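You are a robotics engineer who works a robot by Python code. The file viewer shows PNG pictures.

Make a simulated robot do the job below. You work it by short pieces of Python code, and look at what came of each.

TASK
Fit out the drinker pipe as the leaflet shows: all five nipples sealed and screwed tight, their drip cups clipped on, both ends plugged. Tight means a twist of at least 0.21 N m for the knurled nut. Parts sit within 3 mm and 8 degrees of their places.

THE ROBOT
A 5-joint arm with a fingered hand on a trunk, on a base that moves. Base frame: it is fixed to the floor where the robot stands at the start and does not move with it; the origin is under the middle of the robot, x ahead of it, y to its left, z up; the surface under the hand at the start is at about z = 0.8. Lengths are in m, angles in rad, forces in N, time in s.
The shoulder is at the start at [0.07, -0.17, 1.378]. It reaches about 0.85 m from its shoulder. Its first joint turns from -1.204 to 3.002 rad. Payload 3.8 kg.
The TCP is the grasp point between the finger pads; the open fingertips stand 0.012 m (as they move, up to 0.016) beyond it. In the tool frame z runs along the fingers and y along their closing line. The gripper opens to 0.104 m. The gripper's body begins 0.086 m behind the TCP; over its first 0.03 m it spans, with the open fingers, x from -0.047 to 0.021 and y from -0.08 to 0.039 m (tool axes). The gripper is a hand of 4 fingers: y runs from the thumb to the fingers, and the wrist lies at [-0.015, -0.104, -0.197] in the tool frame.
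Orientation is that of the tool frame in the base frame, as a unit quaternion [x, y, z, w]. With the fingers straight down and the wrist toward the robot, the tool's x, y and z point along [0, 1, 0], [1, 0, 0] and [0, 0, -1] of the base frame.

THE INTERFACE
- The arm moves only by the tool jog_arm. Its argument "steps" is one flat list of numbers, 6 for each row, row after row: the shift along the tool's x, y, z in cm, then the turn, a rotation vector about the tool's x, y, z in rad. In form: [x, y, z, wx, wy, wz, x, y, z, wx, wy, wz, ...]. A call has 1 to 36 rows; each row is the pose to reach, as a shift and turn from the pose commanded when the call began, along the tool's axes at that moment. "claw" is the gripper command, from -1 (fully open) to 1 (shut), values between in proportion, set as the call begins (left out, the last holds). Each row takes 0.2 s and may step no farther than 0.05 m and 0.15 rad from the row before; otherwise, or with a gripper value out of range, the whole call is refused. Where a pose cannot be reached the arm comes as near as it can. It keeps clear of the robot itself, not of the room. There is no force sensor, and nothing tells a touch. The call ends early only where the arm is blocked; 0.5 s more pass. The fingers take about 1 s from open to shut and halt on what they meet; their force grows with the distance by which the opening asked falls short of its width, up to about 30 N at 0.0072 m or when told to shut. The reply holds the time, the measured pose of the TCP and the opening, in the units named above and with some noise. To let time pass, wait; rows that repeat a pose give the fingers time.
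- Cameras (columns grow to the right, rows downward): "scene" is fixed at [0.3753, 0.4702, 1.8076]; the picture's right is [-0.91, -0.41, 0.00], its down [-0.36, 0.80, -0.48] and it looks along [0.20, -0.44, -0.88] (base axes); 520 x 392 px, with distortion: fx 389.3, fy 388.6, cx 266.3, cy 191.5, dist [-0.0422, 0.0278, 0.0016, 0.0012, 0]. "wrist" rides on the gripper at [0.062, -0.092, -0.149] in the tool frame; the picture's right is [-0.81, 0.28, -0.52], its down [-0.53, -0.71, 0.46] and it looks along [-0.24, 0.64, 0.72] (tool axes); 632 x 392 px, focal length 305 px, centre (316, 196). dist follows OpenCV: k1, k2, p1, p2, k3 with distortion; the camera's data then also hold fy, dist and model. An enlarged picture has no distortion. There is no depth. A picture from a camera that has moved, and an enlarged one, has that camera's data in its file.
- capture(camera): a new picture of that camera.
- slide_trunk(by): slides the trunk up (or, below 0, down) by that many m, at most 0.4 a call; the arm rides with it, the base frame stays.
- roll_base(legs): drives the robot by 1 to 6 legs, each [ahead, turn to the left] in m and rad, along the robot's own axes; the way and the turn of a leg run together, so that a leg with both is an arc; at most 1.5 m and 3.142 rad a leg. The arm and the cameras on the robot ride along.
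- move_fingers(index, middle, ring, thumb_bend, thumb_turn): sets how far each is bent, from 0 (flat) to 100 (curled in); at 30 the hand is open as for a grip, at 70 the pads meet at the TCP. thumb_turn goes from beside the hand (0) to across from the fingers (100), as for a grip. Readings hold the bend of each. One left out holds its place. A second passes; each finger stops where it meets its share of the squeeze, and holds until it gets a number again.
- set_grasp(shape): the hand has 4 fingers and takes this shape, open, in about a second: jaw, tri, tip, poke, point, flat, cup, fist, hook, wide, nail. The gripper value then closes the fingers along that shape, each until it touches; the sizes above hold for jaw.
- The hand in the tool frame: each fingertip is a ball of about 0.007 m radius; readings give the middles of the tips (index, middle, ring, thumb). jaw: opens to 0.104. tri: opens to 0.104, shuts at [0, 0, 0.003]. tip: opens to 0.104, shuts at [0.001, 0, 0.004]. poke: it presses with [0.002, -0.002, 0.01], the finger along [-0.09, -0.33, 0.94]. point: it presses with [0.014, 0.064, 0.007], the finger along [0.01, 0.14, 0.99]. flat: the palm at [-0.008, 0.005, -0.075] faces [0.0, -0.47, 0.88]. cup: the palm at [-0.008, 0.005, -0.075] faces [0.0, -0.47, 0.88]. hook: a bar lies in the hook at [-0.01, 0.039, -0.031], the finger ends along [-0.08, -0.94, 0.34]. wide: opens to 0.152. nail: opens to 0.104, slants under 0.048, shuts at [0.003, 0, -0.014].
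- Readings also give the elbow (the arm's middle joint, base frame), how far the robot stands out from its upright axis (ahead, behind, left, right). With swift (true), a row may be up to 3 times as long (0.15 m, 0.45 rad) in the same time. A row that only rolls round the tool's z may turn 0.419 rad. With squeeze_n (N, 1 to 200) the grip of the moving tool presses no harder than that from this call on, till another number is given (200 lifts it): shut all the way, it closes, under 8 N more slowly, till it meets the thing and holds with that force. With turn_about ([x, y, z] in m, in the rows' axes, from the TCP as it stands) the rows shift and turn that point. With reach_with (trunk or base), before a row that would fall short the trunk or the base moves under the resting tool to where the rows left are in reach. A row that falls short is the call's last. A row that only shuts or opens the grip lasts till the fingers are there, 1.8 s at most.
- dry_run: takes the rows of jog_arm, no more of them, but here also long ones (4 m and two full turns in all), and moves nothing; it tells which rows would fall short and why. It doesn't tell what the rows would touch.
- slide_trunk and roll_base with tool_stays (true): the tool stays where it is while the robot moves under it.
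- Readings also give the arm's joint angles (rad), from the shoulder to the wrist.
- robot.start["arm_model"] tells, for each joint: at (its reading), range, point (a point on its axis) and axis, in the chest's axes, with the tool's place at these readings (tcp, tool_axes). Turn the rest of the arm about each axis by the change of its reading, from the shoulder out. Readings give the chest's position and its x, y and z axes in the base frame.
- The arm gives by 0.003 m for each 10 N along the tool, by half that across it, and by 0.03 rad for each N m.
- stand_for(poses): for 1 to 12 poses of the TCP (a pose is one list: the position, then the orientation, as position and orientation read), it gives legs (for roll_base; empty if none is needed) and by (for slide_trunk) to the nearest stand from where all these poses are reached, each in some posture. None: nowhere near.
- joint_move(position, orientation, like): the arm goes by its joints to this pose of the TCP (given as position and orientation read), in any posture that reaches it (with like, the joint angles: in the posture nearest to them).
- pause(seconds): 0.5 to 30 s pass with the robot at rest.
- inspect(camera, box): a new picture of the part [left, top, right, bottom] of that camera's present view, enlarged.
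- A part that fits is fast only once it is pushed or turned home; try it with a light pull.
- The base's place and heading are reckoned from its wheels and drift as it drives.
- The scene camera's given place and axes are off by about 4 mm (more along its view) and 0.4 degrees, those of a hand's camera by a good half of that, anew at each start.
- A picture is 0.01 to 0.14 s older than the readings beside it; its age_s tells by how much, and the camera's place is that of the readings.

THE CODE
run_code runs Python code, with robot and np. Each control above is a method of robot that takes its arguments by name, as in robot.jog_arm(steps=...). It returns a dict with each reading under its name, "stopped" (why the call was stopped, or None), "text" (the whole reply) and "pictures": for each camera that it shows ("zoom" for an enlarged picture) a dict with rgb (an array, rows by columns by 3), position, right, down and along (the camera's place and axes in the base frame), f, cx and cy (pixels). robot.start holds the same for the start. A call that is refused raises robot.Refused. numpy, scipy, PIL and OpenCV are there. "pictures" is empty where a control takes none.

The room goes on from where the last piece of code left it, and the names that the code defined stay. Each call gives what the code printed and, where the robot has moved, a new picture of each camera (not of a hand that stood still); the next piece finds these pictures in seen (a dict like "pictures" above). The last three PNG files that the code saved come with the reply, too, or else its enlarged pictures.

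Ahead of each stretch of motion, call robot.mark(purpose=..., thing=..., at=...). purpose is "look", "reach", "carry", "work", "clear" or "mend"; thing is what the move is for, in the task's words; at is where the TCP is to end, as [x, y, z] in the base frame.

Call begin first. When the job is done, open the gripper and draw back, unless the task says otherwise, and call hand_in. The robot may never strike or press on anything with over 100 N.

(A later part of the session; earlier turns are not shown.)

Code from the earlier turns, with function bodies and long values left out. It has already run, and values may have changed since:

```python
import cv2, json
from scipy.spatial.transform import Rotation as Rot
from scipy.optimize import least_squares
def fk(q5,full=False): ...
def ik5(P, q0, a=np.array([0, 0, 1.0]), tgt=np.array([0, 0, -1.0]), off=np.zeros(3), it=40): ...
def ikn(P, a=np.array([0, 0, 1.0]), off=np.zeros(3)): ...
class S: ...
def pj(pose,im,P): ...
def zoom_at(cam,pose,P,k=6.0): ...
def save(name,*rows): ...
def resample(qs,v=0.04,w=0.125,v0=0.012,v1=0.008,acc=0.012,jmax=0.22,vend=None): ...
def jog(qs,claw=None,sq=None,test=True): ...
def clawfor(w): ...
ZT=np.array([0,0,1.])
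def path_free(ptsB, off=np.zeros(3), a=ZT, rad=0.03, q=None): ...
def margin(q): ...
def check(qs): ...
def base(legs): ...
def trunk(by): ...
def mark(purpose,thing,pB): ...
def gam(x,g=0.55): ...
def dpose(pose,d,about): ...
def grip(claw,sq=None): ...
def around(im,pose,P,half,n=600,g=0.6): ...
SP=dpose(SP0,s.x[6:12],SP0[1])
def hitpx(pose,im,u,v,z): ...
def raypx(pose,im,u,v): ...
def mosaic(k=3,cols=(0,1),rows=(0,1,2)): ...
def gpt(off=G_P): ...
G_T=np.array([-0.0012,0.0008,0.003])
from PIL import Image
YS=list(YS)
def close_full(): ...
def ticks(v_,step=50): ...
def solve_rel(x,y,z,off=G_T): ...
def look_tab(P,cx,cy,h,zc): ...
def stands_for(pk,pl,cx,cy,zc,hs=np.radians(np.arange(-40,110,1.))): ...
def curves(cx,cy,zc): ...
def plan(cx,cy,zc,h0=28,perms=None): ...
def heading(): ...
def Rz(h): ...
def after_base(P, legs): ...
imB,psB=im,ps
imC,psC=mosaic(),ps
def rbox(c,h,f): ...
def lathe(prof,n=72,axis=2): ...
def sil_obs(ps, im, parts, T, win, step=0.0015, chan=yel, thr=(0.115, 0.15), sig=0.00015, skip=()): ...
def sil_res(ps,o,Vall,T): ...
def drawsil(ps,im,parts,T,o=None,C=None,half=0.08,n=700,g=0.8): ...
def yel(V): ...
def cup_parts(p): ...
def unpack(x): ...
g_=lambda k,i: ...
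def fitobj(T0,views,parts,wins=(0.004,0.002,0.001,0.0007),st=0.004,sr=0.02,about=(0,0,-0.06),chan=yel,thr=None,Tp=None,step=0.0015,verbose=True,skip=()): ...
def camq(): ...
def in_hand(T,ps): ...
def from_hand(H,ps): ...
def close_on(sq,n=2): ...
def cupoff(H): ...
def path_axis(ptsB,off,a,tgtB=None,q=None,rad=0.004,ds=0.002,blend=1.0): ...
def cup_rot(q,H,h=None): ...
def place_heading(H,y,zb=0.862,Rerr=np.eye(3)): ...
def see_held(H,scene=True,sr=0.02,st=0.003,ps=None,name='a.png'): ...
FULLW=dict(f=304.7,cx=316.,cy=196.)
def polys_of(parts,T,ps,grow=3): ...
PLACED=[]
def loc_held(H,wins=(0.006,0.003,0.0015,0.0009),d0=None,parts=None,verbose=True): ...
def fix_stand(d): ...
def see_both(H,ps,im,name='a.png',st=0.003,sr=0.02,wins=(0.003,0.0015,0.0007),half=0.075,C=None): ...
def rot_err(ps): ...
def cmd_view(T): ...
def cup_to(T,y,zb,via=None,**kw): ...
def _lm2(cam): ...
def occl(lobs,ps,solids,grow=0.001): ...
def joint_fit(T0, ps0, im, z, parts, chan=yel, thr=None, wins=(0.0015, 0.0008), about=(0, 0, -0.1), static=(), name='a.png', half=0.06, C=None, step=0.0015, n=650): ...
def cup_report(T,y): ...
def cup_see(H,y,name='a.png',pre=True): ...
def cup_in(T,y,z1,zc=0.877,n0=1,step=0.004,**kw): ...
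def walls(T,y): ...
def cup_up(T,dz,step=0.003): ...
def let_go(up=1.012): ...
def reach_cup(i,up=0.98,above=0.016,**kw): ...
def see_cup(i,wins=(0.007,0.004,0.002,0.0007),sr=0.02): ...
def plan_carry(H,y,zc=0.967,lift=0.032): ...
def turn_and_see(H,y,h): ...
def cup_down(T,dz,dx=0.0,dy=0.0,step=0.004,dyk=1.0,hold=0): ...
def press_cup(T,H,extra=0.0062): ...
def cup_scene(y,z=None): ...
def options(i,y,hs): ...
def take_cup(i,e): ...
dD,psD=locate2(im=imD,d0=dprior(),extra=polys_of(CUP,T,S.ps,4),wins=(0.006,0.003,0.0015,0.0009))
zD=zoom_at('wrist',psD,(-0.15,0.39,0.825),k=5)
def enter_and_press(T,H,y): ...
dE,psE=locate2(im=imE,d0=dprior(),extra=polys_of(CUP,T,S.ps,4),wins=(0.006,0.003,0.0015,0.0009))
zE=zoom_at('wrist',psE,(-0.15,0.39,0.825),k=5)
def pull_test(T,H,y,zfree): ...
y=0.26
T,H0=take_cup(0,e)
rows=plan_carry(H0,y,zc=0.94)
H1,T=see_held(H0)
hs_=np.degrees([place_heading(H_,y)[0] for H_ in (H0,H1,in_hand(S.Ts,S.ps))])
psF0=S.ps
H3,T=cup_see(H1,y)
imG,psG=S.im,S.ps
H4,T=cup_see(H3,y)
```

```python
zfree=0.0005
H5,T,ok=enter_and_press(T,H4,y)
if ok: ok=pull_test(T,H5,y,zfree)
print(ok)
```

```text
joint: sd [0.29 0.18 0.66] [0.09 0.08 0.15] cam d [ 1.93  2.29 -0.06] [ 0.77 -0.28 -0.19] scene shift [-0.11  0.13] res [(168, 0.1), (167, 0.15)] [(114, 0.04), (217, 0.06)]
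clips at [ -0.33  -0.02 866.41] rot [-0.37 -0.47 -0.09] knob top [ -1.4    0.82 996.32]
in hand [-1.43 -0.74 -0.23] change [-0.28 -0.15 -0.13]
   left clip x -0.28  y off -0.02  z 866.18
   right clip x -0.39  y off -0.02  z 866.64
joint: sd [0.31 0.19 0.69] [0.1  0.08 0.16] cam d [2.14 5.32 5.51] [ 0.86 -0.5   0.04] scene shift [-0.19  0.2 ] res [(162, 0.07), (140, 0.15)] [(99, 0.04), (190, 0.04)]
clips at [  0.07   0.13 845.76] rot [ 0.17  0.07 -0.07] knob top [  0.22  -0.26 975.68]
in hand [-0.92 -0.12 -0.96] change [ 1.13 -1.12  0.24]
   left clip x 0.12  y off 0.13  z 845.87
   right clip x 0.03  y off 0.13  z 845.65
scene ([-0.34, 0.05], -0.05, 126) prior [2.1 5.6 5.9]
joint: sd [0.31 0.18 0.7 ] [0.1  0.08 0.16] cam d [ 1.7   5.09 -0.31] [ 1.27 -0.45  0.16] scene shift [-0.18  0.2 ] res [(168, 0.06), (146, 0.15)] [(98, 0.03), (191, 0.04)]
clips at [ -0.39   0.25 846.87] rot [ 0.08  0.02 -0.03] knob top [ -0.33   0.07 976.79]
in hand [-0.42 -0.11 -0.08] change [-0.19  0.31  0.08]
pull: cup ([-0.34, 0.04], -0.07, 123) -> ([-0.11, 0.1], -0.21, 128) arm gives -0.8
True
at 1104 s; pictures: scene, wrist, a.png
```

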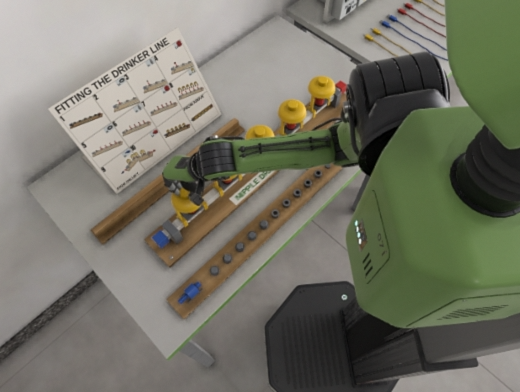

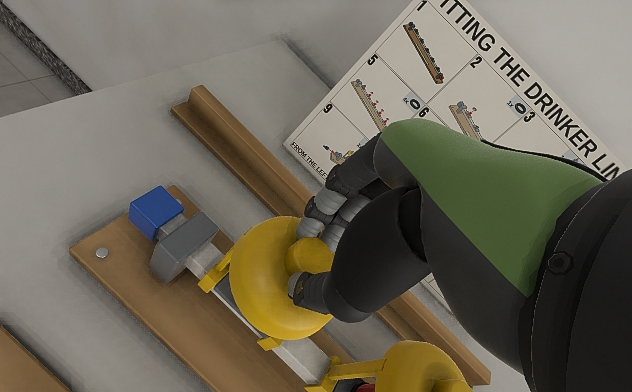

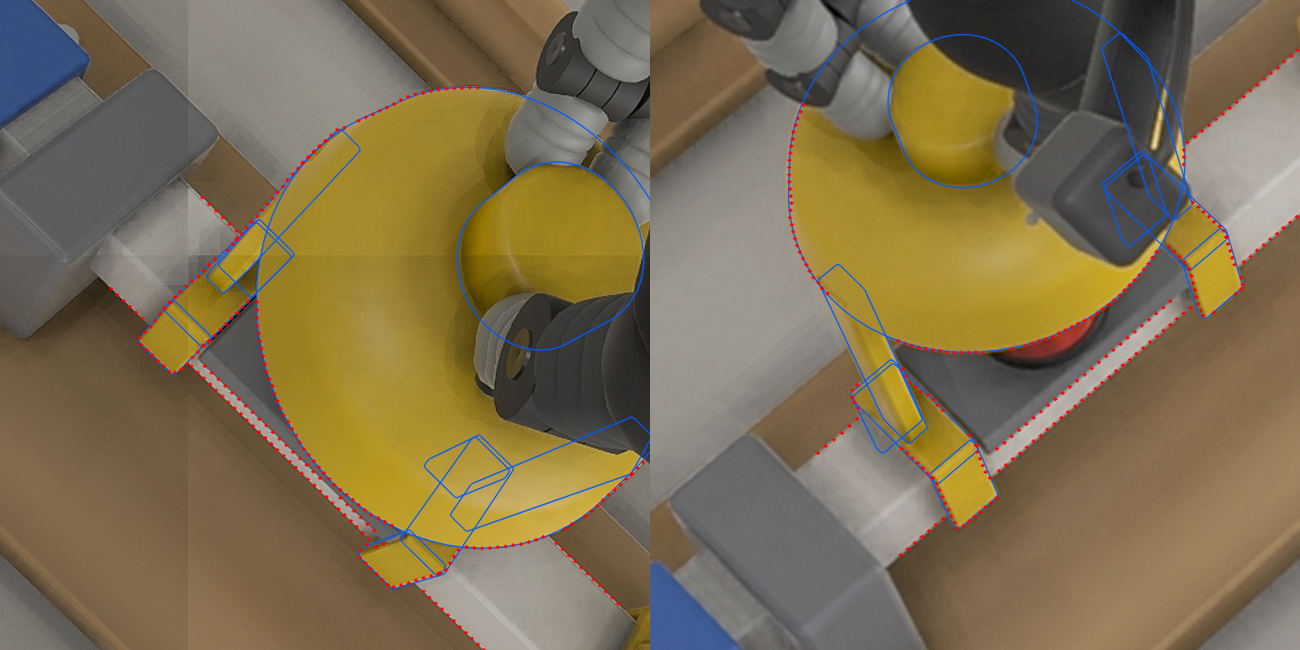

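```python
PLACED.append((np.eye(3),np.array([0,y,0.976])))
PB=np.array([-0.15,0.39,0.825]); PR=np.array([-0.15,-0.39,0.825])
sB=zoom_at('scene',SP,PB); sR=zoom_at('scene',SP,PR); sEB=zoom_at('scene',SP,(0,0.375,0.859)); sER=zoom_at('scene',SP,(0,-0.375,0.859))
vB=around(sB,SP,PB,0.05,600,0.7); vR=around(sR,SP,PR,0.05,600,0.7); vD=around(zD,psD,PB,0.05,600,0.7); vE=around(zE,psE,PB,0.05,600,0.7)
save('a.png',[ticks(vB),ticks(vR)],[ticks(vD),ticks(vE)])
vEB=around(sEB,SP,(0,0.375,0.859),0.05,600,0.7); vER=around(sER,SP,(0,-0.375,0.859),0.05,600,0.7); vG=around(imG,psG,(0,0.375,0.859),0.05,600,0.7); vBB=around(imB,psB,(0,0.375,0.859),0.05,600,0.7)
save('b.png',[ticks(vEB),ticks(vER)],[ticks(vG),ticks(vBB)])
```

```text
at 1104 s; pictures: a.png, b.png
```

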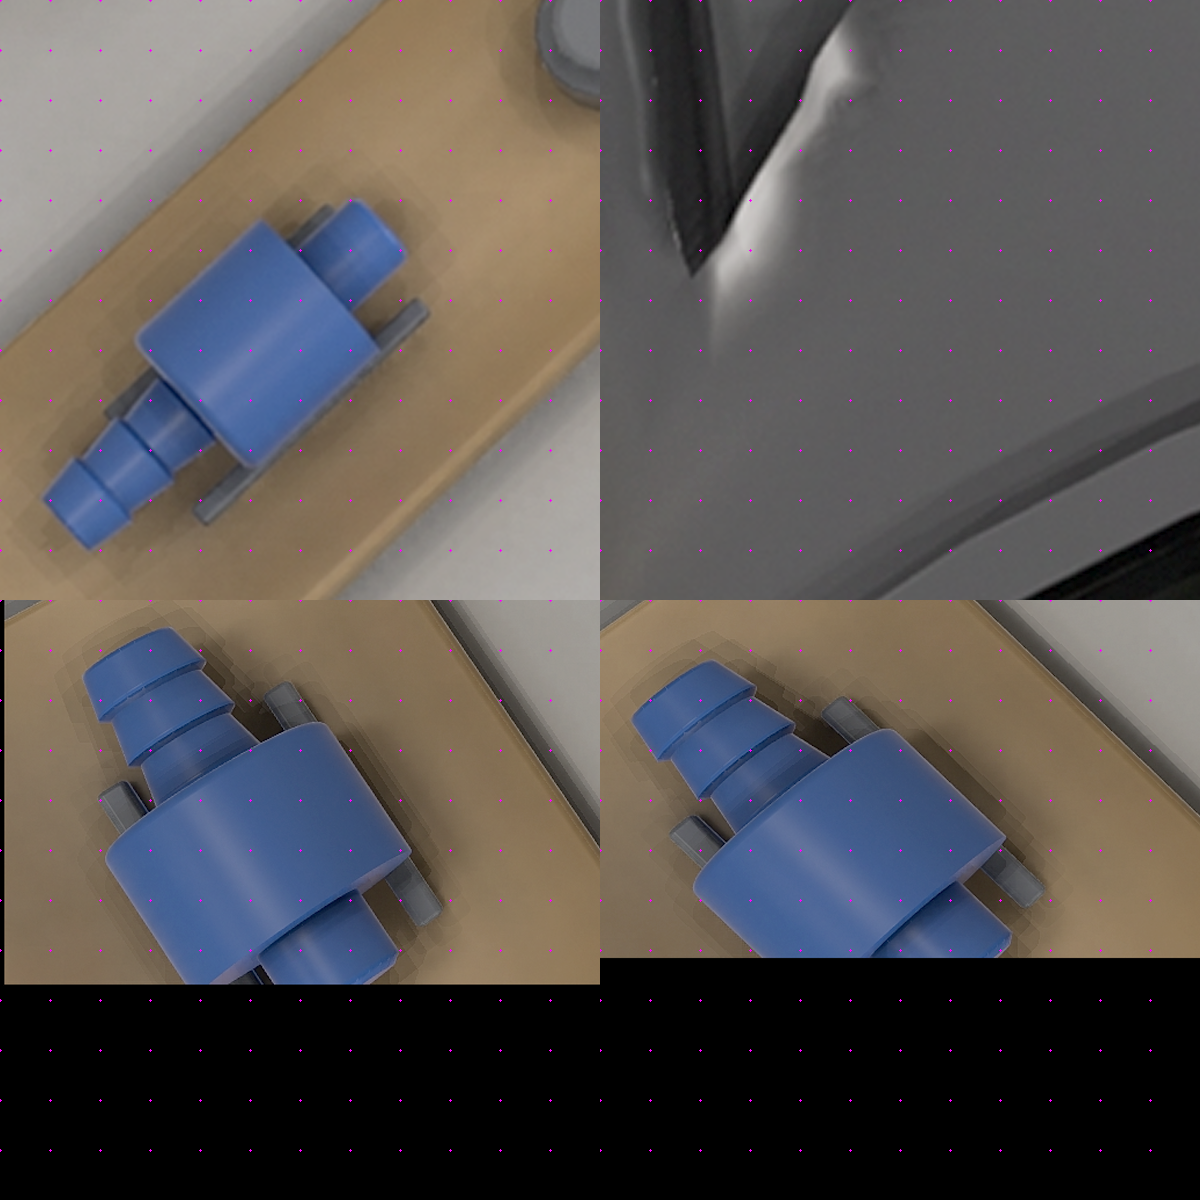

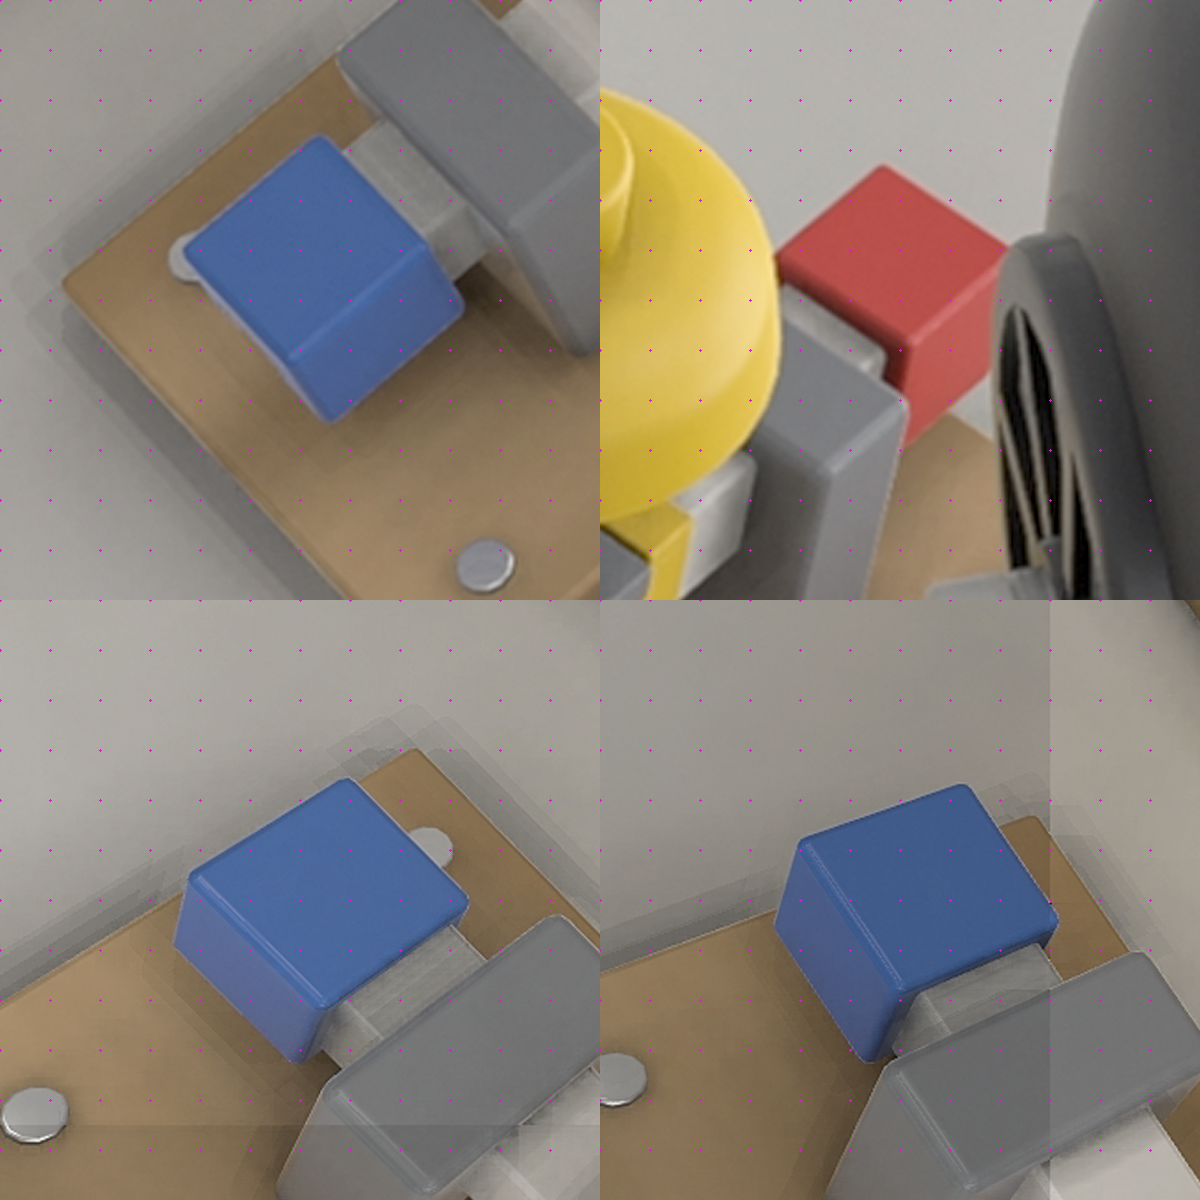

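```python
def blu(V): return 0.3-(V[...,2]-V[...,0])/(V.sum(-1)+8)
def redc(V): return 0.4-(V[...,0]-V[...,1])/(V.sum(-1)+8)
BT=(0.17,0.1)
PP=dict(rb=0.014,hb=0.014,fb=0.001,rs=0.007,ls=0.015,ch=0.0012,r1=0.0072,r2=0.0055,lb=0.0093)
def plug_parts(p,barb=True):
    f=p['fb']; k=f*0.293; h=p['hb']
    body=lathe([(p['rb']-f,-h),(p['rb']-k,-h+k),(p['rb'],-h+f),(p['rb'],h-f),(p['rb']-k,h-k),(p['rb']-f,h)],48,axis=1)
    sp=lathe([(p['rs'],-h+0.001),(p['rs'],-h-p['ls']+p['ch']),(p['rs']-p['ch'],-h-p['ls'])],36,axis=1); out=[body,sp]
    if barb: out+=[lathe([(p['r1'],h+i*p['lb']),(p['r2'],h+(i+1)*p['lb'])],36,axis=1) for i in range(3)]
    return out
def multifit(partsf,P0,keys,T0,views,chan,thr,free=(0,1,2,3,5),wins=(0.004,0.002,0.001,0.0007),sc=(0.0005,0.0005,0.0007,0.0012,0.0012,0.0012),step=0.001,st=0.004,sr=0.02):
    n=len(keys); nw=[i for i,(p_,_) in enumerate(views) if p_ is not SP]
    def un(x):
        p=dict(P0); p.update({k:P0[k]+x[i] for i,k in enumerate(keys)}); d=np.zeros(6); d[list(free)]=x[n:n+len(free)]
        T=(Rot.from_rotvec(d[3:]).as_matrix()@T0[0],T0[1]+d[:3]); m=n+len(free); cams=[v[0] for v in views]
        for j,i in enumerate(nw): cams[i]=dpose(views[i][0],x[m+6*j:m+6*j+6],np.array([0,np.clip(T0[1][1],-0.27,0.27),0.87]))
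        return p,T,cams
    x=np.zeros(n+len(free)+6*len(nw)); sp=np.r_[[0.002]*n,np.r_[[st]*3,[sr]*3][list(free)],np.tile(sc,len(nw))]
    for win in wins:
        p,T,cams=un(x); parts=partsf(p); OB=[sil_obs(c,v[1],parts,T,win,step=step,chan=chan,thr=thr,sig=0.0003 if v[0] is SP else 0.00015) for c,v in zip(cams,views)]
        def f(x):
            p,T,cams=un(x); Va=np.concatenate(partsf(p)); r=np.concatenate([sil_res(c,o,Va,T) for c,o in zip(cams,OB) if o is not None and len(o['t'])])/(win/4); return np.r_[np.sign(r)*np.sqrt(np.log1p(r*r))*0.5,x/sp]
        s=least_squares(f,x,x_scale=1e-3,max_nfev=25); x=s.x
    p,T,cams=un(x); parts=partsf(p); sd=np.sqrt(np.diag(np.linalg.inv(s.jac.T@s.jac)))
    print({k:round(float(v)*1e3,2) for k,v in p.items()},'at',np.round(T[1]*1e3,2),'rot',np.round(np.degrees(Rot.from_matrix(T[0]@T0[0].T).as_rotvec()),2),'sd',np.round(sd[n:n+3]*1e3,2),[(len(o['t']),round(float(np.median(np.abs(sil_res(c,o,np.concatenate(parts),T))))*1e3,2)) for c,o in zip(cams,OB) if o is not None and len(o['t'])])
    S.pics=[drawsil(c,v[1],parts,T,o,C=T[1],half=0.05,n=430) for c,v,o in zip(cams,views,OB)]; return p,T
PP,TB=multifit(plug_parts,PP,['rb','hb','rs','ls','ch','r1','r2','lb'],(np.eye(3),np.array([-0.15,0.396,0.824])),[(SP,sB),(psD,zD),(psE,zE)],blu,BT); a=S.pics
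def block_parts(p): return [rbox((0,0,0),(p['hx'],p['hy'],p['hz']),p['f'])]
BP,TEB=multifit(block_parts,dict(hx=0.014,hy=0.014,hz=0.014,f=0.0012),['hx','hy','hz'],(np.eye(3),np.array([0,0.374,0.859])),[(SP,sEB),(psG,imG),(psB,imB),(psC,imC)],blu,BT,free=(0,1,2))
save('a.png',a,S.pics[:3])
```

```text
{'rb': 14.95, 'hb': 14.0, 'fb': 1.0, 'rs': 6.97, 'ls': 13.82, 'ch': 1.39, 'r1': 7.38, 'r2': 5.89, 'lb': 9.02} at [-150.62  399.98  825.26] rot [-0.55  0.    0.01] sd [0.26 0.07 0.84] [(183, 0.06), (113, 0.05), (107, 0.05)]
{'hx': 14.61, 'hy': 12.33, 'hz': 15.2, 'f': 1.2} at [ -0.6  371.68 860.01] rot [0. 0. 0.] sd [0.32 0.17 0.66] [(69, 0.16), (112, 0.05), (96, 0.04), (95, 0.04)]
at 1104 s; pictures: a.png
```

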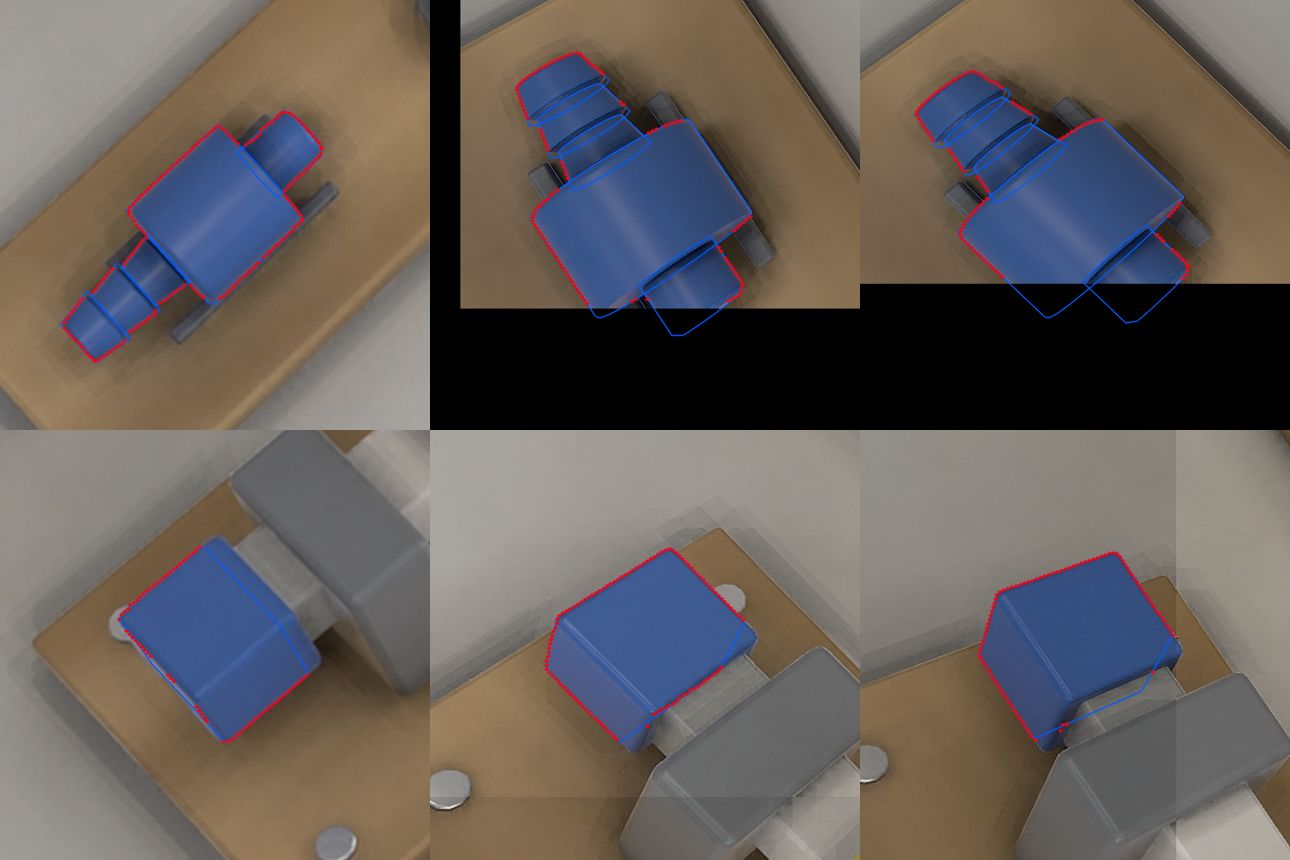

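```python
BP,TEB=multifit(block_parts,dict(hx=0.0148,hy=0.0145,hz=0.0148,f=0.0012),['hx','hy','hz'],(np.eye(3),np.array([0,0.3695,0.859])),[(SP,sEB),(psG,imG),(psB,imB),(psC,imC)],blu,BT,free=(0,1,2),wins=(0.0015,0.001,0.0007))
a=S.pics
_,TER=multifit(block_parts,BP,[],(np.eye(3),np.array([0,-TEB[1][1],0.859])),[(SP,sER)],redc,BT,free=(0,1),wins=(0.002,0.001,0.0007))
save('a.png',a[:3],[a[3]]+S.pics)
full=robot.inspect(camera='scene',box=[120,280,280,392])['pictures']['zoom']; Image.fromarray(gam(full['rgb'],0.7)).save('b.png')
print(np.round(hitpx(SP,full,*[0,0],0.8),3))
```

```text
{'hx': 14.66, 'hy': 14.64, 'hz': 15.2, 'f': 1.2} at [ -0.25 369.73 859.3 ] rot [0. 0. 0.] sd [0.31 0.07 0.64] [(110, 0.09), (105, 0.04), (106, 0.05), (110, 0.04)]
{'hx': 14.66, 'hy': 14.64, 'hz': 15.2, 'f': 1.2} at [  -0.1  -369.55  859.  ] rot [0. 0. 0.] sd [0.07 0.09] [(74, 0.04)]
[0.027 0.507 0.8  ]
at 1104 s; pictures: a.png, b.png
```

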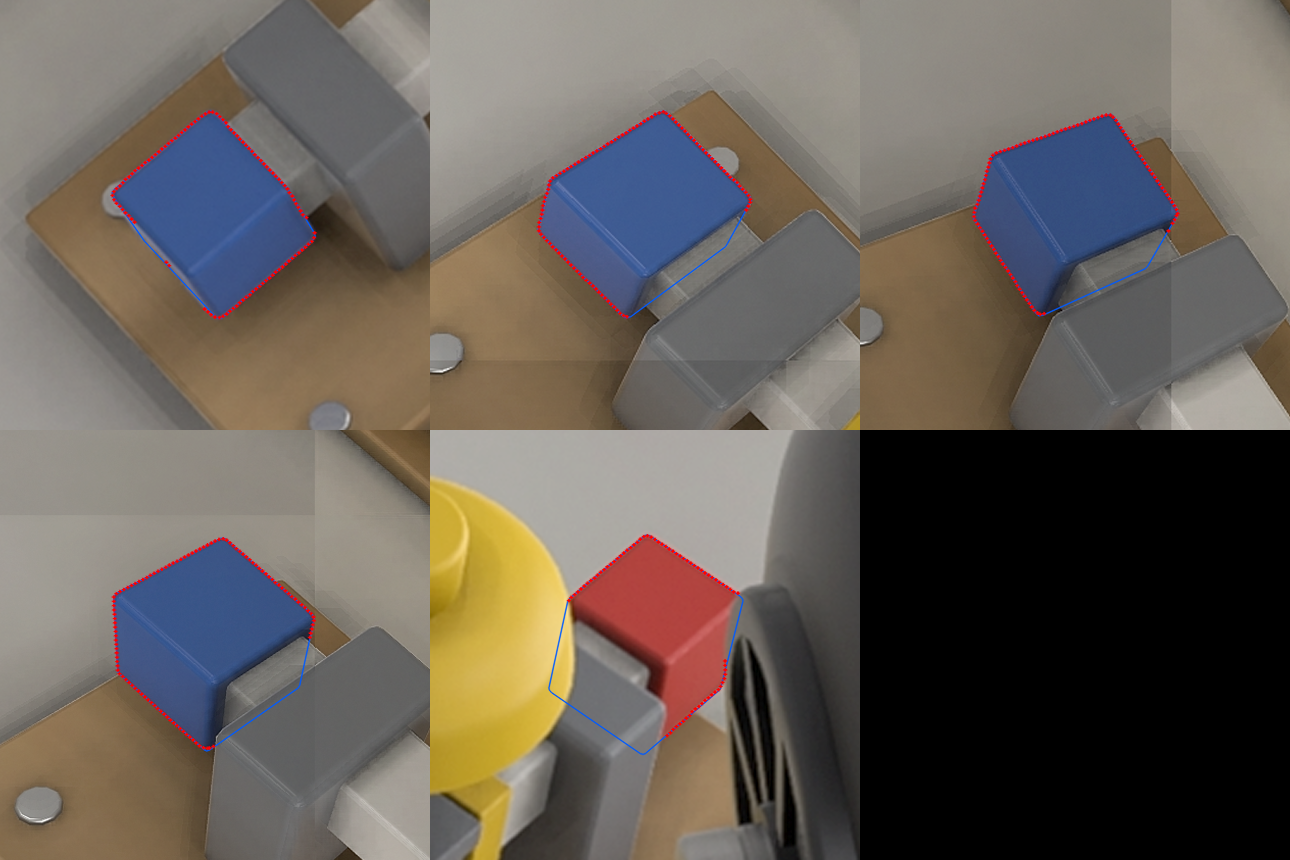

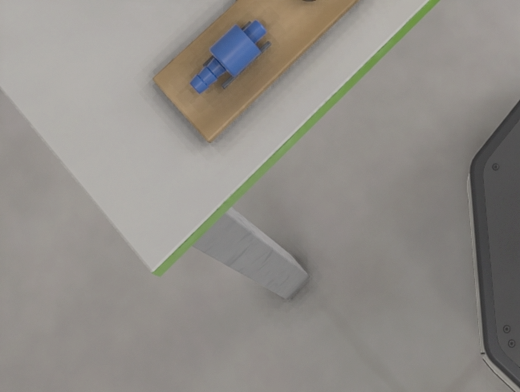

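```python
G_C=np.array([0,0,0.0035]); XT=np.array([1.,0,0]); YB=np.array([0,1.,0])
def yaw_at(P,st,pitch=0.0):
    cx,cy,h,zc=st; Pc=Rz(-h)@(np.asarray(P)-[cx,cy,zc]); q,e,yw=ikn(Pc,off=G_C)
    if e>1e-5: return np.nan,q
    if pitch:
        q,e,yw=ik5(Pc,q,tgt=Rz(-h)@np.array([np.sin(pitch),0,-np.cos(pitch)]),off=G_C)
        if e>1e-5: return np.nan,q
    R=Rz(h)@fk(q)[1]; return np.degrees(np.arctan2(-R[0,0],R[1,0])) if not pitch else np.degrees(np.arcsin(-(R[:,0]@np.array([np.cos(pitch),0,np.sin(pitch)])))),q
from scipy.optimize import brentq
for nm,pk,pl,rng in (('blue',(-0.1505,0.4025,0.825),(0,0.4105,0.859),(0.25,0.62)),('red',(-0.1505,-0.4025,0.825),(0,-0.4105,0.859),(-0.55,-0.15))):
  for zc in (1.36,1.30):
    for cx in (-0.62,-0.68):
        for hd_ in (-8,0,10,20,30,40):
            h=np.radians(hd_); cys=np.arange(rng[0],rng[1],0.02)
            v=np.array([look_tab(np.array(pk),cx,c_,np.array([h]),zc)[0][0,0] for c_ in cys]); k=[i for i in range(len(v)-1) if v[i]*v[i+1]<=0]
            for i in k[:1]:
                cy=cys[i]+0.02*v[i]/(v[i]-v[i+1]); st=(cx,cy,h,zc); a,qa=yaw_at(pk,st); b,qb=yaw_at(pl,st)
                print(nm,'zc',zc,'cx',cx,'h',hd_,'cy %.3f'%cy,'pick %.1f m %.2f'%(a,margin(qa)),'ins %.1f m %.2f elbow %.2f'%(b,margin(qb),qb[2]),'pitch+-15: %.1f %.1f'%(yaw_at(pl,st,0.26)[0],yaw_at(pl,st,-0.26)[0]))
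```

```text
blue zc 1.36 cx -0.62 h -8 cy 0.575 pick -0.2 m 0.06 ins 3.2 m 0.09 elbow 1.13 pitch+-15: -0.4 5.0
blue zc 1.36 cx -0.62 h 0 cy 0.558 pick -0.2 m 0.16 ins 1.0 m 0.17 elbow 1.27 pitch+-15: 0.9 0.9
blue zc 1.36 cx -0.62 h 10 cy 0.540 pick -0.2 m 0.31 ins -2.7 m 0.30 elbow 1.41 pitch+-15: 2.4 -6.2
blue zc 1.36 cx -0.62 h 20 cy 0.529 pick -0.2 m 0.49 ins -8.4 m 0.47 elbow 1.52 pitch+-15: 3.9 -16.5
blue zc 1.36 cx -0.62 h 30 cy 0.533 pick -0.3 m 0.56 ins -19.8 m 0.67 elbow 1.60 pitch+-15: 6.2 -34.7
blue zc 1.36 cx -0.68 h -8 cy 0.581 pick -0.2 m 0.07 ins 2.0 m 0.18 elbow 0.65 pitch+-15: -0.6 nan
blue zc 1.36 cx -0.68 h 0 cy 0.558 pick -0.2 m 0.16 ins 0.9 m 0.24 elbow 0.89 pitch+-15: 0.9 nan
blue zc 1.36 cx -0.68 h 10 cy 0.530 pick -0.2 m 0.29 ins -1.6 m 0.34 elbow 1.09 pitch+-15: 2.5 -4.2
blue zc 1.36 cx -0.68 h 20 cy 0.505 pick -0.2 m 0.43 ins -5.3 m 0.44 elbow 1.24 pitch+-15: 4.2 -11.4
blue zc 1.36 cx -0.68 h 30 cy 0.481 pick -0.3 m 0.58 ins -10.9 m 0.58 elbow 1.34 pitch+-15: 6.1 -21.6
blue zc 1.36 cx -0.68 h 40 cy 0.460 pick -0.2 m 0.67 ins -20.9 m 0.72 elbow 1.40 pitch+-15: 9.2 -37.4
blue zc 1.3 cx -0.62 h -8 cy 0.581 pick -0.2 m 0.06 ins 3.1 m 0.09 elbow 1.33 pitch+-15: -0.2 5.0
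blue zc 1.3 cx -0.62 h 0 cy 0.558 pick -0.2 m 0.16 ins 1.1 m 0.18 elbow 1.45 pitch+-15: 1.0 1.0
blue zc 1.3 cx -0.62 h 10 cy 0.532 pick -0.2 m 0.31 ins -2.5 m 0.30 elbow 1.58 pitch+-15: 2.4 -5.8
blue zc 1.3 cx -0.62 h 20 cy 0.509 pick -0.3 m 0.42 ins -7.7 m 0.46 elbow 1.69 pitch+-15: 3.6 -15.0
blue zc 1.3 cx -0.62 h 30 cy 0.489 pick -0.3 m 0.36 ins -16.1 m 0.57 elbow 1.76 pitch+-15: 5.2 -28.8
blue zc 1.3 cx -0.62 h 40 cy 0.484 pick -0.2 m 0.32 ins -39.1 m 0.32 elbow 1.77 pitch+-15: 10.4 -58.5
blue zc 1.3 cx -0.68 h -8 cy 0.587 pick -0.2 m 0.07 ins 2.1 m 0.17 elbow 0.94 pitch+-15: -0.5 nan
blue zc 1.3 cx -0.68 h 0 cy 0.558 pick -0.2 m 0.16 ins 1.0 m 0.24 elbow 1.12 pitch+-15: 1.0 0.8
blue zc 1.3 cx -0.68 h 10 cy 0.523 pick -0.2 m 0.29 ins -1.4 m 0.34 elbow 1.29 pitch+-15: 2.5 -4.0
blue zc 1.3 cx -0.68 h 20 cy 0.488 pick -0.3 m 0.42 ins -4.9 m 0.45 elbow 1.41 pitch+-15: 4.0 -10.6
blue zc 1.3 cx -0.68 h 30 cy 0.453 pick -0.3 m 0.54 ins -9.7 m 0.57 elbow 1.50 pitch+-15: 5.6 -19.4
blue zc 1.3 cx -0.68 h 40 cy 0.412 pick -0.3 m 0.49 ins -16.7 m 0.59 elbow 1.55 pitch+-15: 7.6 -31.1
red zc 1.36 cx -0.62 h -8 cy -0.230 pick -0.2 m 0.06 ins 0.8 m 0.11 elbow 1.13 pitch+-15: -2.5 3.0
red zc 1.36 cx -0.62 h 0 cy -0.247 pick -0.2 m 0.16 ins -1.4 m 0.20 elbow 1.27 pitch+-15: -1.2 -1.3
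red zc 1.36 cx -0.62 h 10 cy -0.265 pick -0.2 m 0.31 ins -5.3 m 0.33 elbow 1.41 pitch+-15: 0.3 -8.7
red zc 1.36 cx -0.62 h 20 cy -0.276 pick -0.2 m 0.49 ins -11.2 m 0.50 elbow 1.52 pitch+-15: 2.0 -19.3
red zc 1.36 cx -0.62 h 30 cy -0.272 pick -0.2 m 0.56 ins -23.5 m 0.70 elbow 1.60 pitch+-15: 4.9 -38.4
red zc 1.36 cx -0.68 h -8 cy -0.224 pick -0.2 m 0.07 ins 0.0 m 0.20 elbow 0.65 pitch+-15: -2.6 nan
red zc 1.36 cx -0.68 h 0 cy -0.247 pick -0.2 m 0.16 ins -1.2 m 0.27 elbow 0.89 pitch+-15: -1.2 nan
red zc 1.36 cx -0.68 h 10 cy -0.275 pick -0.2 m 0.29 ins -3.9 m 0.36 elbow 1.10 pitch+-15: 0.4 -6.2
red zc 1.36 cx -0.68 h 20 cy -0.300 pick -0.2 m 0.43 ins -7.8 m 0.47 elbow 1.24 pitch+-15: 2.1 -13.7
red zc 1.36 cx -0.68 h 30 cy -0.324 pick -0.2 m 0.58 ins -13.8 m 0.60 elbow 1.34 pitch+-15: 4.2 -24.4
red zc 1.36 cx -0.68 h 40 cy -0.345 pick -0.3 m 0.67 ins -25.1 m 0.74 elbow 1.40 pitch+-15: 7.7 -41.3
red zc 1.3 cx -0.62 h -8 cy -0.224 pick -0.2 m 0.06 ins 0.6 m 0.12 elbow 1.33 pitch+-15: -2.6 2.8
red zc 1.3 cx -0.62 h 0 cy -0.247 pick -0.2 m 0.16 ins -1.5 m 0.20 elbow 1.46 pitch+-15: -1.4 -1.4
red zc 1.3 cx -0.62 h 10 cy -0.273 pick -0.2 m 0.31 ins -5.3 m 0.33 elbow 1.59 pitch+-15: -0.1 -8.4
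red zc 1.3 cx -0.62 h 20 cy -0.297 pick -0.3 m 0.42 ins -10.8 m 0.49 elbow 1.69 pitch+-15: 1.2 -18.0
red zc 1.3 cx -0.62 h 30 cy -0.316 pick -0.3 m 0.36 ins -20.1 m 0.55 elbow 1.76 pitch+-15: 3.1 -32.6
red zc 1.3 cx -0.62 h 40 cy -0.321 pick -0.3 m 0.32 ins -47.7 m 0.25 elbow 1.73 pitch+-15: 12.0 -65.7
red zc 1.3 cx -0.68 h -8 cy -0.218 pick -0.2 m 0.07 ins -0.1 m 0.19 elbow 0.94 pitch+-15: -2.7 nan
red zc 1.3 cx -0.68 h 0 cy -0.247 pick -0.2 m 0.16 ins -1.3 m 0.26 elbow 1.12 pitch+-15: -1.3 -1.1
red zc 1.3 cx -0.68 h 10 cy -0.282 pick -0.2 m 0.29 ins -3.9 m 0.36 elbow 1.29 pitch+-15: 0.2 -6.1
red zc 1.3 cx -0.68 h 20 cy -0.317 pick -0.3 m 0.42 ins -7.6 m 0.47 elbow 1.42 pitch+-15: 1.7 -13.1
red zc 1.3 cx -0.68 h 30 cy -0.352 pick -0.3 m 0.54 ins -12.9 m 0.59 elbow 1.51 pitch+-15: 3.3 -22.4
red zc 1.3 cx -0.68 h 40 cy -0.393 pick -0.3 m 0.49 ins -20.8 m 0.56 elbow 1.55 pitch+-15: 5.4 -34.9
at 1104 s; pictures: none, as the robot has not moved
```

```python
def solve_x(P,st,q0=None,off=G_C,a=XT,tgt=YB):
    cx,cy,h,zc=st; Pc=Rz(-h)@(np.asarray(P)-[cx,cy,zc])
    if q0 is None: q0=ikn(Pc,off=off)[0]
    q,e,_=ik5(Pc,q0,a=a,tgt=Rz(-h)@tgt,off=off); R=Rz(h)@fk(q)[1]
    return q,e,np.degrees(np.arctan2(R[0,2],-R[2,2]))
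for cy in (0.46,0.47,0.48,0.49):
    st=(-0.655,cy,np.radians(27),1.33)
    print(cy,[(round(r_[2],1),round(margin(r_[0]),2),round(r_[0][2],2)) for P in ((-0.1505,0.4025,0.825),(-0.1505,0.4025,0.87),(0,0.424,0.859),(0,0.401,0.859)) for r_ in [solve_x(P,st)]])
sc=robot.capture(camera='scene')['pictures']['scene']
o,dr=raypx(SP,dict(f=389.3,cx=266.3,cy=191.5),505,150); c=S.CB[1]; t=((c[:2]-o[:2])@dr[:2])/(dr[:2]@dr[:2]); print('neck',o+t*dr)
o,dr=raypx(psD,dict(f=304.7,cx=316,cy=196),60,38); print('far leg',o+dr*(-o[2]/dr[2]))
o,dr=raypx(psD,dict(f=304.7,cx=316,cy=196),5,5); print('corner',o+dr*(-o[2]/dr[2]))
print([np.round(hitpx(SP,dict(f=389.3,cx=266.3,cy=191.5),u,v,0.0),2) for u,v in ((0,391),(150,391),(260,391),(0,250))])
Image.fromarray(gam(robot.inspect(camera='scene',box=[0,196,260,392])['pictures']['zoom']['rgb'],0.7)).save('a.png')
```

```text
0.46 [(np.float64(-4.0), np.float64(0.47), np.float64(1.92)), (np.float64(-1.3), np.float64(0.44), np.float64(2.07)), (np.float64(3.4), np.float64(0.48), np.float64(1.54)), (np.float64(7.6), np.float64(0.54), np.float64(1.58))]
0.47 [(np.float64(-2.4), np.float64(0.5), np.float64(1.93)), (np.float64(0.4), np.float64(0.43), np.float64(2.08)), (np.float64(5.3), np.float64(0.51), np.float64(1.56)), (np.float64(9.1), np.float64(0.56), np.float64(1.59))]
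0.48 [(np.float64(-0.9), np.float64(0.53), np.float64(1.94)), (np.float64(2.0), np.float64(0.42), np.float64(2.09)), (np.float64(7.1), np.float64(0.53), np.float64(1.57)), (np.float64(10.6), np.float64(0.59), np.float64(1.6))]
0.49 [(np.float64(0.4), np.float64(0.56), np.float64(1.95)), (np.float64(3.3), np.float64(0.41), np.float64(2.1)), (np.float64(8.7), np.float64(0.55), np.float64(1.59)), (np.float64(11.9), np.float64(0.61), np.float64(1.61))]
neck [-0.4721  0.1417  1.5143]
far leg [0.4055 1.7035 0.    ]
corner [0.2982 1.8997 0.    ]
[array([0.36, 1.19, 0.  ]), array([-0.09,  0.75,  0.  ]), array([-0.41,  0.43, -0.  ]), array([0.93, 0.89, 0.  ])]
at 1104 s; pictures: a.png
```

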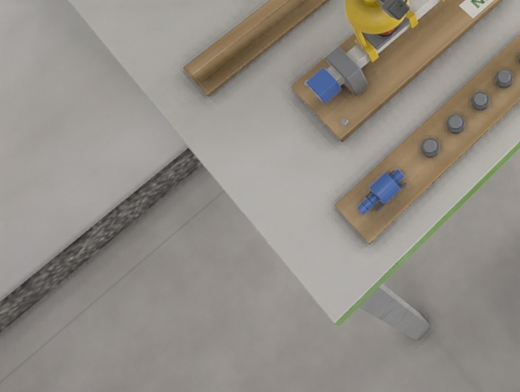

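```python
STB=(-0.655,0.475,np.radians(27),1.33)
def legs_to(st):
    c=S.CB[1]; v=np.array(st[:2])-c[:2]; a=np.arctan2(v[1],v[0]); w=lambda t:(t+np.pi)%(2*np.pi)-np.pi
    return [(0,w(a-heading())),(np.linalg.norm(v),0),(0,w(st[2]-a))]
legs=legs_to(STB); print(legs)
P,cn,hn=after_base((-0.1505,0.4025,1.115),legs); print(P,cn,np.degrees(hn))
p0=gpt(G_T); mark('clear','drip cup',P); grip(clawfor(0.048),200); S.a=ZT
qs=path_free([np.r_[p0[:2],1.05],P],off=G_T,rad=0.04); print(check(qs),qs[-1]); jog(resample(qs))
mark('reach','blue connector',(-0.1505,0.4025,0.8285))
trunk(-0.11); S.zc-=0.11; print(S.r['elbow'],S.r['chest position'],gpt(G_T))
base(legs[:1]); print(gpt(G_T))
```

```text
[(0, np.float64(1.1087692446956563)), (np.float64(0.35962820554998615), 0), (0, np.float64(-1.4993459663349535))]
[-0.0209  0.2688  1.115 ] [-0.655   0.475   1.4399] 27.000000000000014
width 0.0477 bend [51.0, 51.0, 96.0, 50.0, 100.0] tips [[0.0095, 0.0314, 0.0039], [-0.008, 0.0314, 0.0042], [-0.0249, -0.0071, -0.0564], [-0.0006, -0.0327, 0.0029]]
0.052072740499097714 [ 0.0677  0.4397  2.3705 -1.9551  0.7838]
[0.4773, -0.0118, 1.0225] [0.2194, 0.2011, 1.3286] [-0.0209  0.2688  1.005 ]
stand [-0.5156  0.1445  1.3299] heading 1.9803939364035772
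[-0.4122  0.6435  1.005 ]
at 1112 s; pictures: scene, wrist
```

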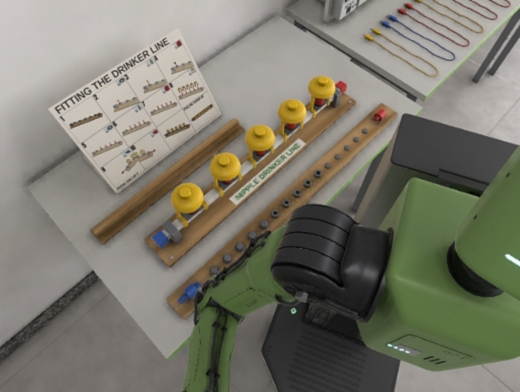

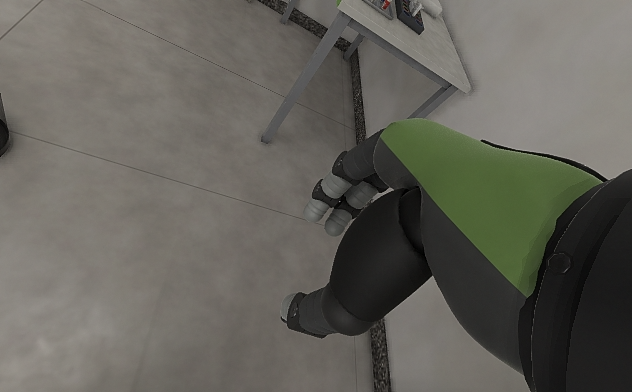

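```python
ps=camq()
for uv in ((5,150),(0,100),(264,140),(345,15)):
    print(uv,[np.round(hitpx(ps,FULLW,*uv,z),2) for z in (0.0,0.8)])
for yy in YS: print(yy,cup_scene(yy))
sR=zoom_at('scene',SP,PR); sER=zoom_at('scene',SP,(0,-0.375,0.859)); RX=np.diag([-1.,-1,1])
red_parts=lambda p:plug_parts(p,False)
PRd,TR=multifit(red_parts,PP,['rb','hb','ls','fb'],(RX,np.array([-0.1505,-0.400,0.825])),[(SP,sR)],redc,BT,free=(0,1,5)); a=S.pics
_,TER=multifit(block_parts,BP,[],(np.eye(3),np.array([0,-0.3697,0.859])),[(SP,sER)],redc,BT,free=(0,1),wins=(0.002,0.001,0.0007))
save('a.png',a+S.pics+[around(sR,SP,PR,0.05,430,0.7)['rgb']])
Image.fromarray(gam(robot.inspect(camera='scene',box=[130,50,410,262])['pictures']['zoom']['rgb'],0.8)).resize((1040,784),Image.LANCZOS).save('b.png')
```

```text
(5, 150) [array([-1.  ,  1.23,  0.  ]), array([-0.66,  0.78,  0.8 ])]
(0, 100) [array([-1.1 ,  1.41,  0.  ]), array([-0.69,  0.83,  0.8 ])]
(264, 140) [array([-0.16,  1.7 ,  0.  ]), array([-0.39,  0.92,  0.8 ])]
(345, 15) [array([0.44, 3.63, 0.  ]), array([-0.21,  1.52,  0.8 ])]
0.26 ([0.19, 0.58], -0.43, 166)
0.13 ([0.31, 0.65], -0.4, 180)
0 ([-0.09, 0.2], 0.13, 206)
-0.13 ([-0.03, 0.21], 0.05, 196)
-0.26 ([-0.14, -0.11], -0.19, 177)
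{'rb': 14.55, 'hb': 13.88, 'fb': 0.16, 'rs': 6.97, 'ls': 13.11, 'ch': 1.39, 'r1': 7.38, 'r2': 5.89, 'lb': 9.02} at [-151.05 -398.69  825.  ] rot [ 0.    0.   -0.41] sd [0.06 0.13 6.8 ] [(109, 0.12)]
{'hx': 14.66, 'hy': 14.64, 'hz': 15.2, 'f': 1.2} at [  -0.15 -369.58  859.  ] rot [0. 0. 0.] sd [0.06 0.09] [(90, 0.06)]
at 1112 s; pictures: a.png, b.png
```

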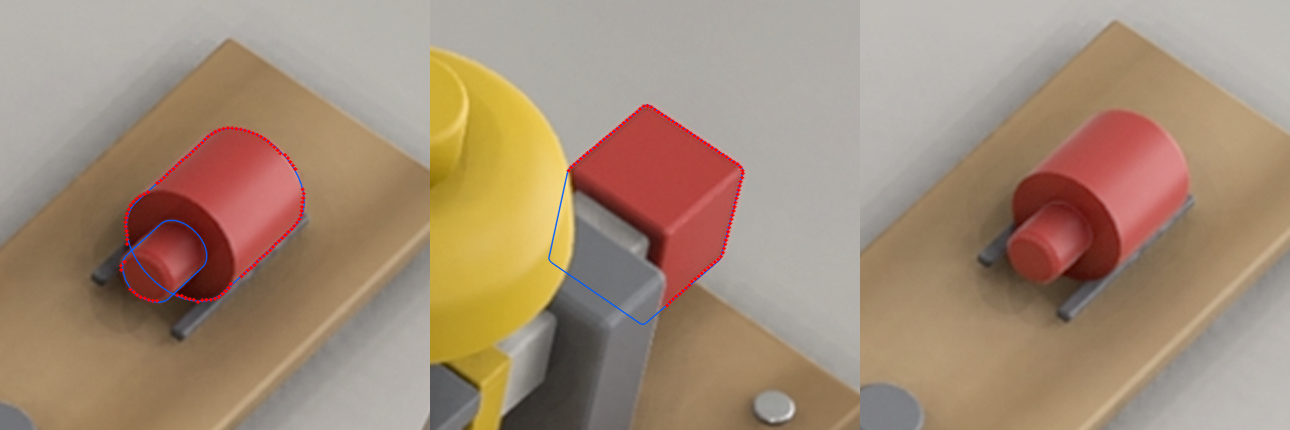

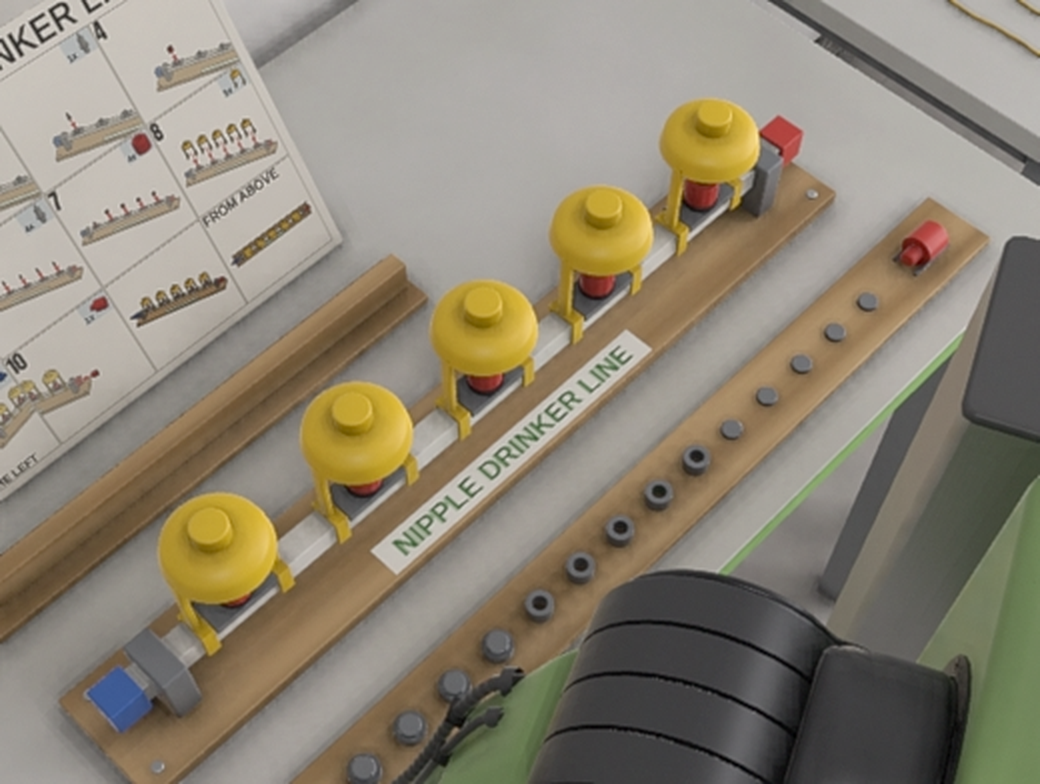

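```python
Image.fromarray(gam(robot.inspect(camera='wrist',box=[0,60,180,172])['pictures']['zoom']['rgb'],0.6)).save('a.png'); print(S.r['stands out'] if 'stands out' in S.r else S.r['text'])
```

```text
[0.472, 0.272, 0.309, 0.383]
at 1112 s; pictures: a.png
```

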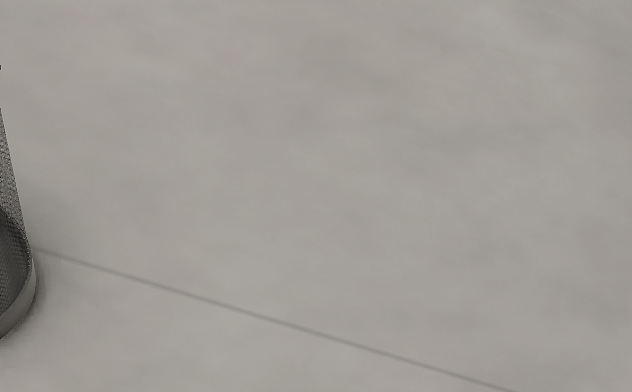

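```python
c=S.CB[1]; v=np.array(STB[:2])-c[:2]; dist=float(v@np.array([np.cos(heading()),np.sin(heading())])); print(dist)
base([(dist,0),(0,STB[2]-heading())]); print(gpt(G_C)); S.zs,S.hs=0.001,0.02
ps=camq(); im=mosaic(); PLUG=plug_parts(PP); BP=dict(hx=0.0147,hy=0.0147,hz=0.015,f=0.0012); BLK=block_parts(BP); TEB=(np.eye(3),np.array([0,0.3697,0.859])); TB=(np.eye(3),np.array([-0.1505,0.400,0.825]))
v_=dict(im); v_['rgb']=im['rgb'].copy()
for parts,T_ in ((PLUG,TB),(BLK,TEB)):
    for vv in parts: cv2.polylines(v_['rgb'],[np.round(cv2.convexHull(pj(ps,v_,vv@T_[0].T+T_[1]).astype(np.float32))[:,0]).astype(np.int32)],True,(0,255,0),1)
Image.fromarray(v_['rgb'][:,:1264]).resize((948,882)).save('a.png')
```

```text
0.35869604202712035
stand [-0.6566  0.4729  1.3299] heading 0.48623804597980147
[-0.1516  0.4093  1.0045]
at 1118 s; pictures: scene, wrist, a.png
```

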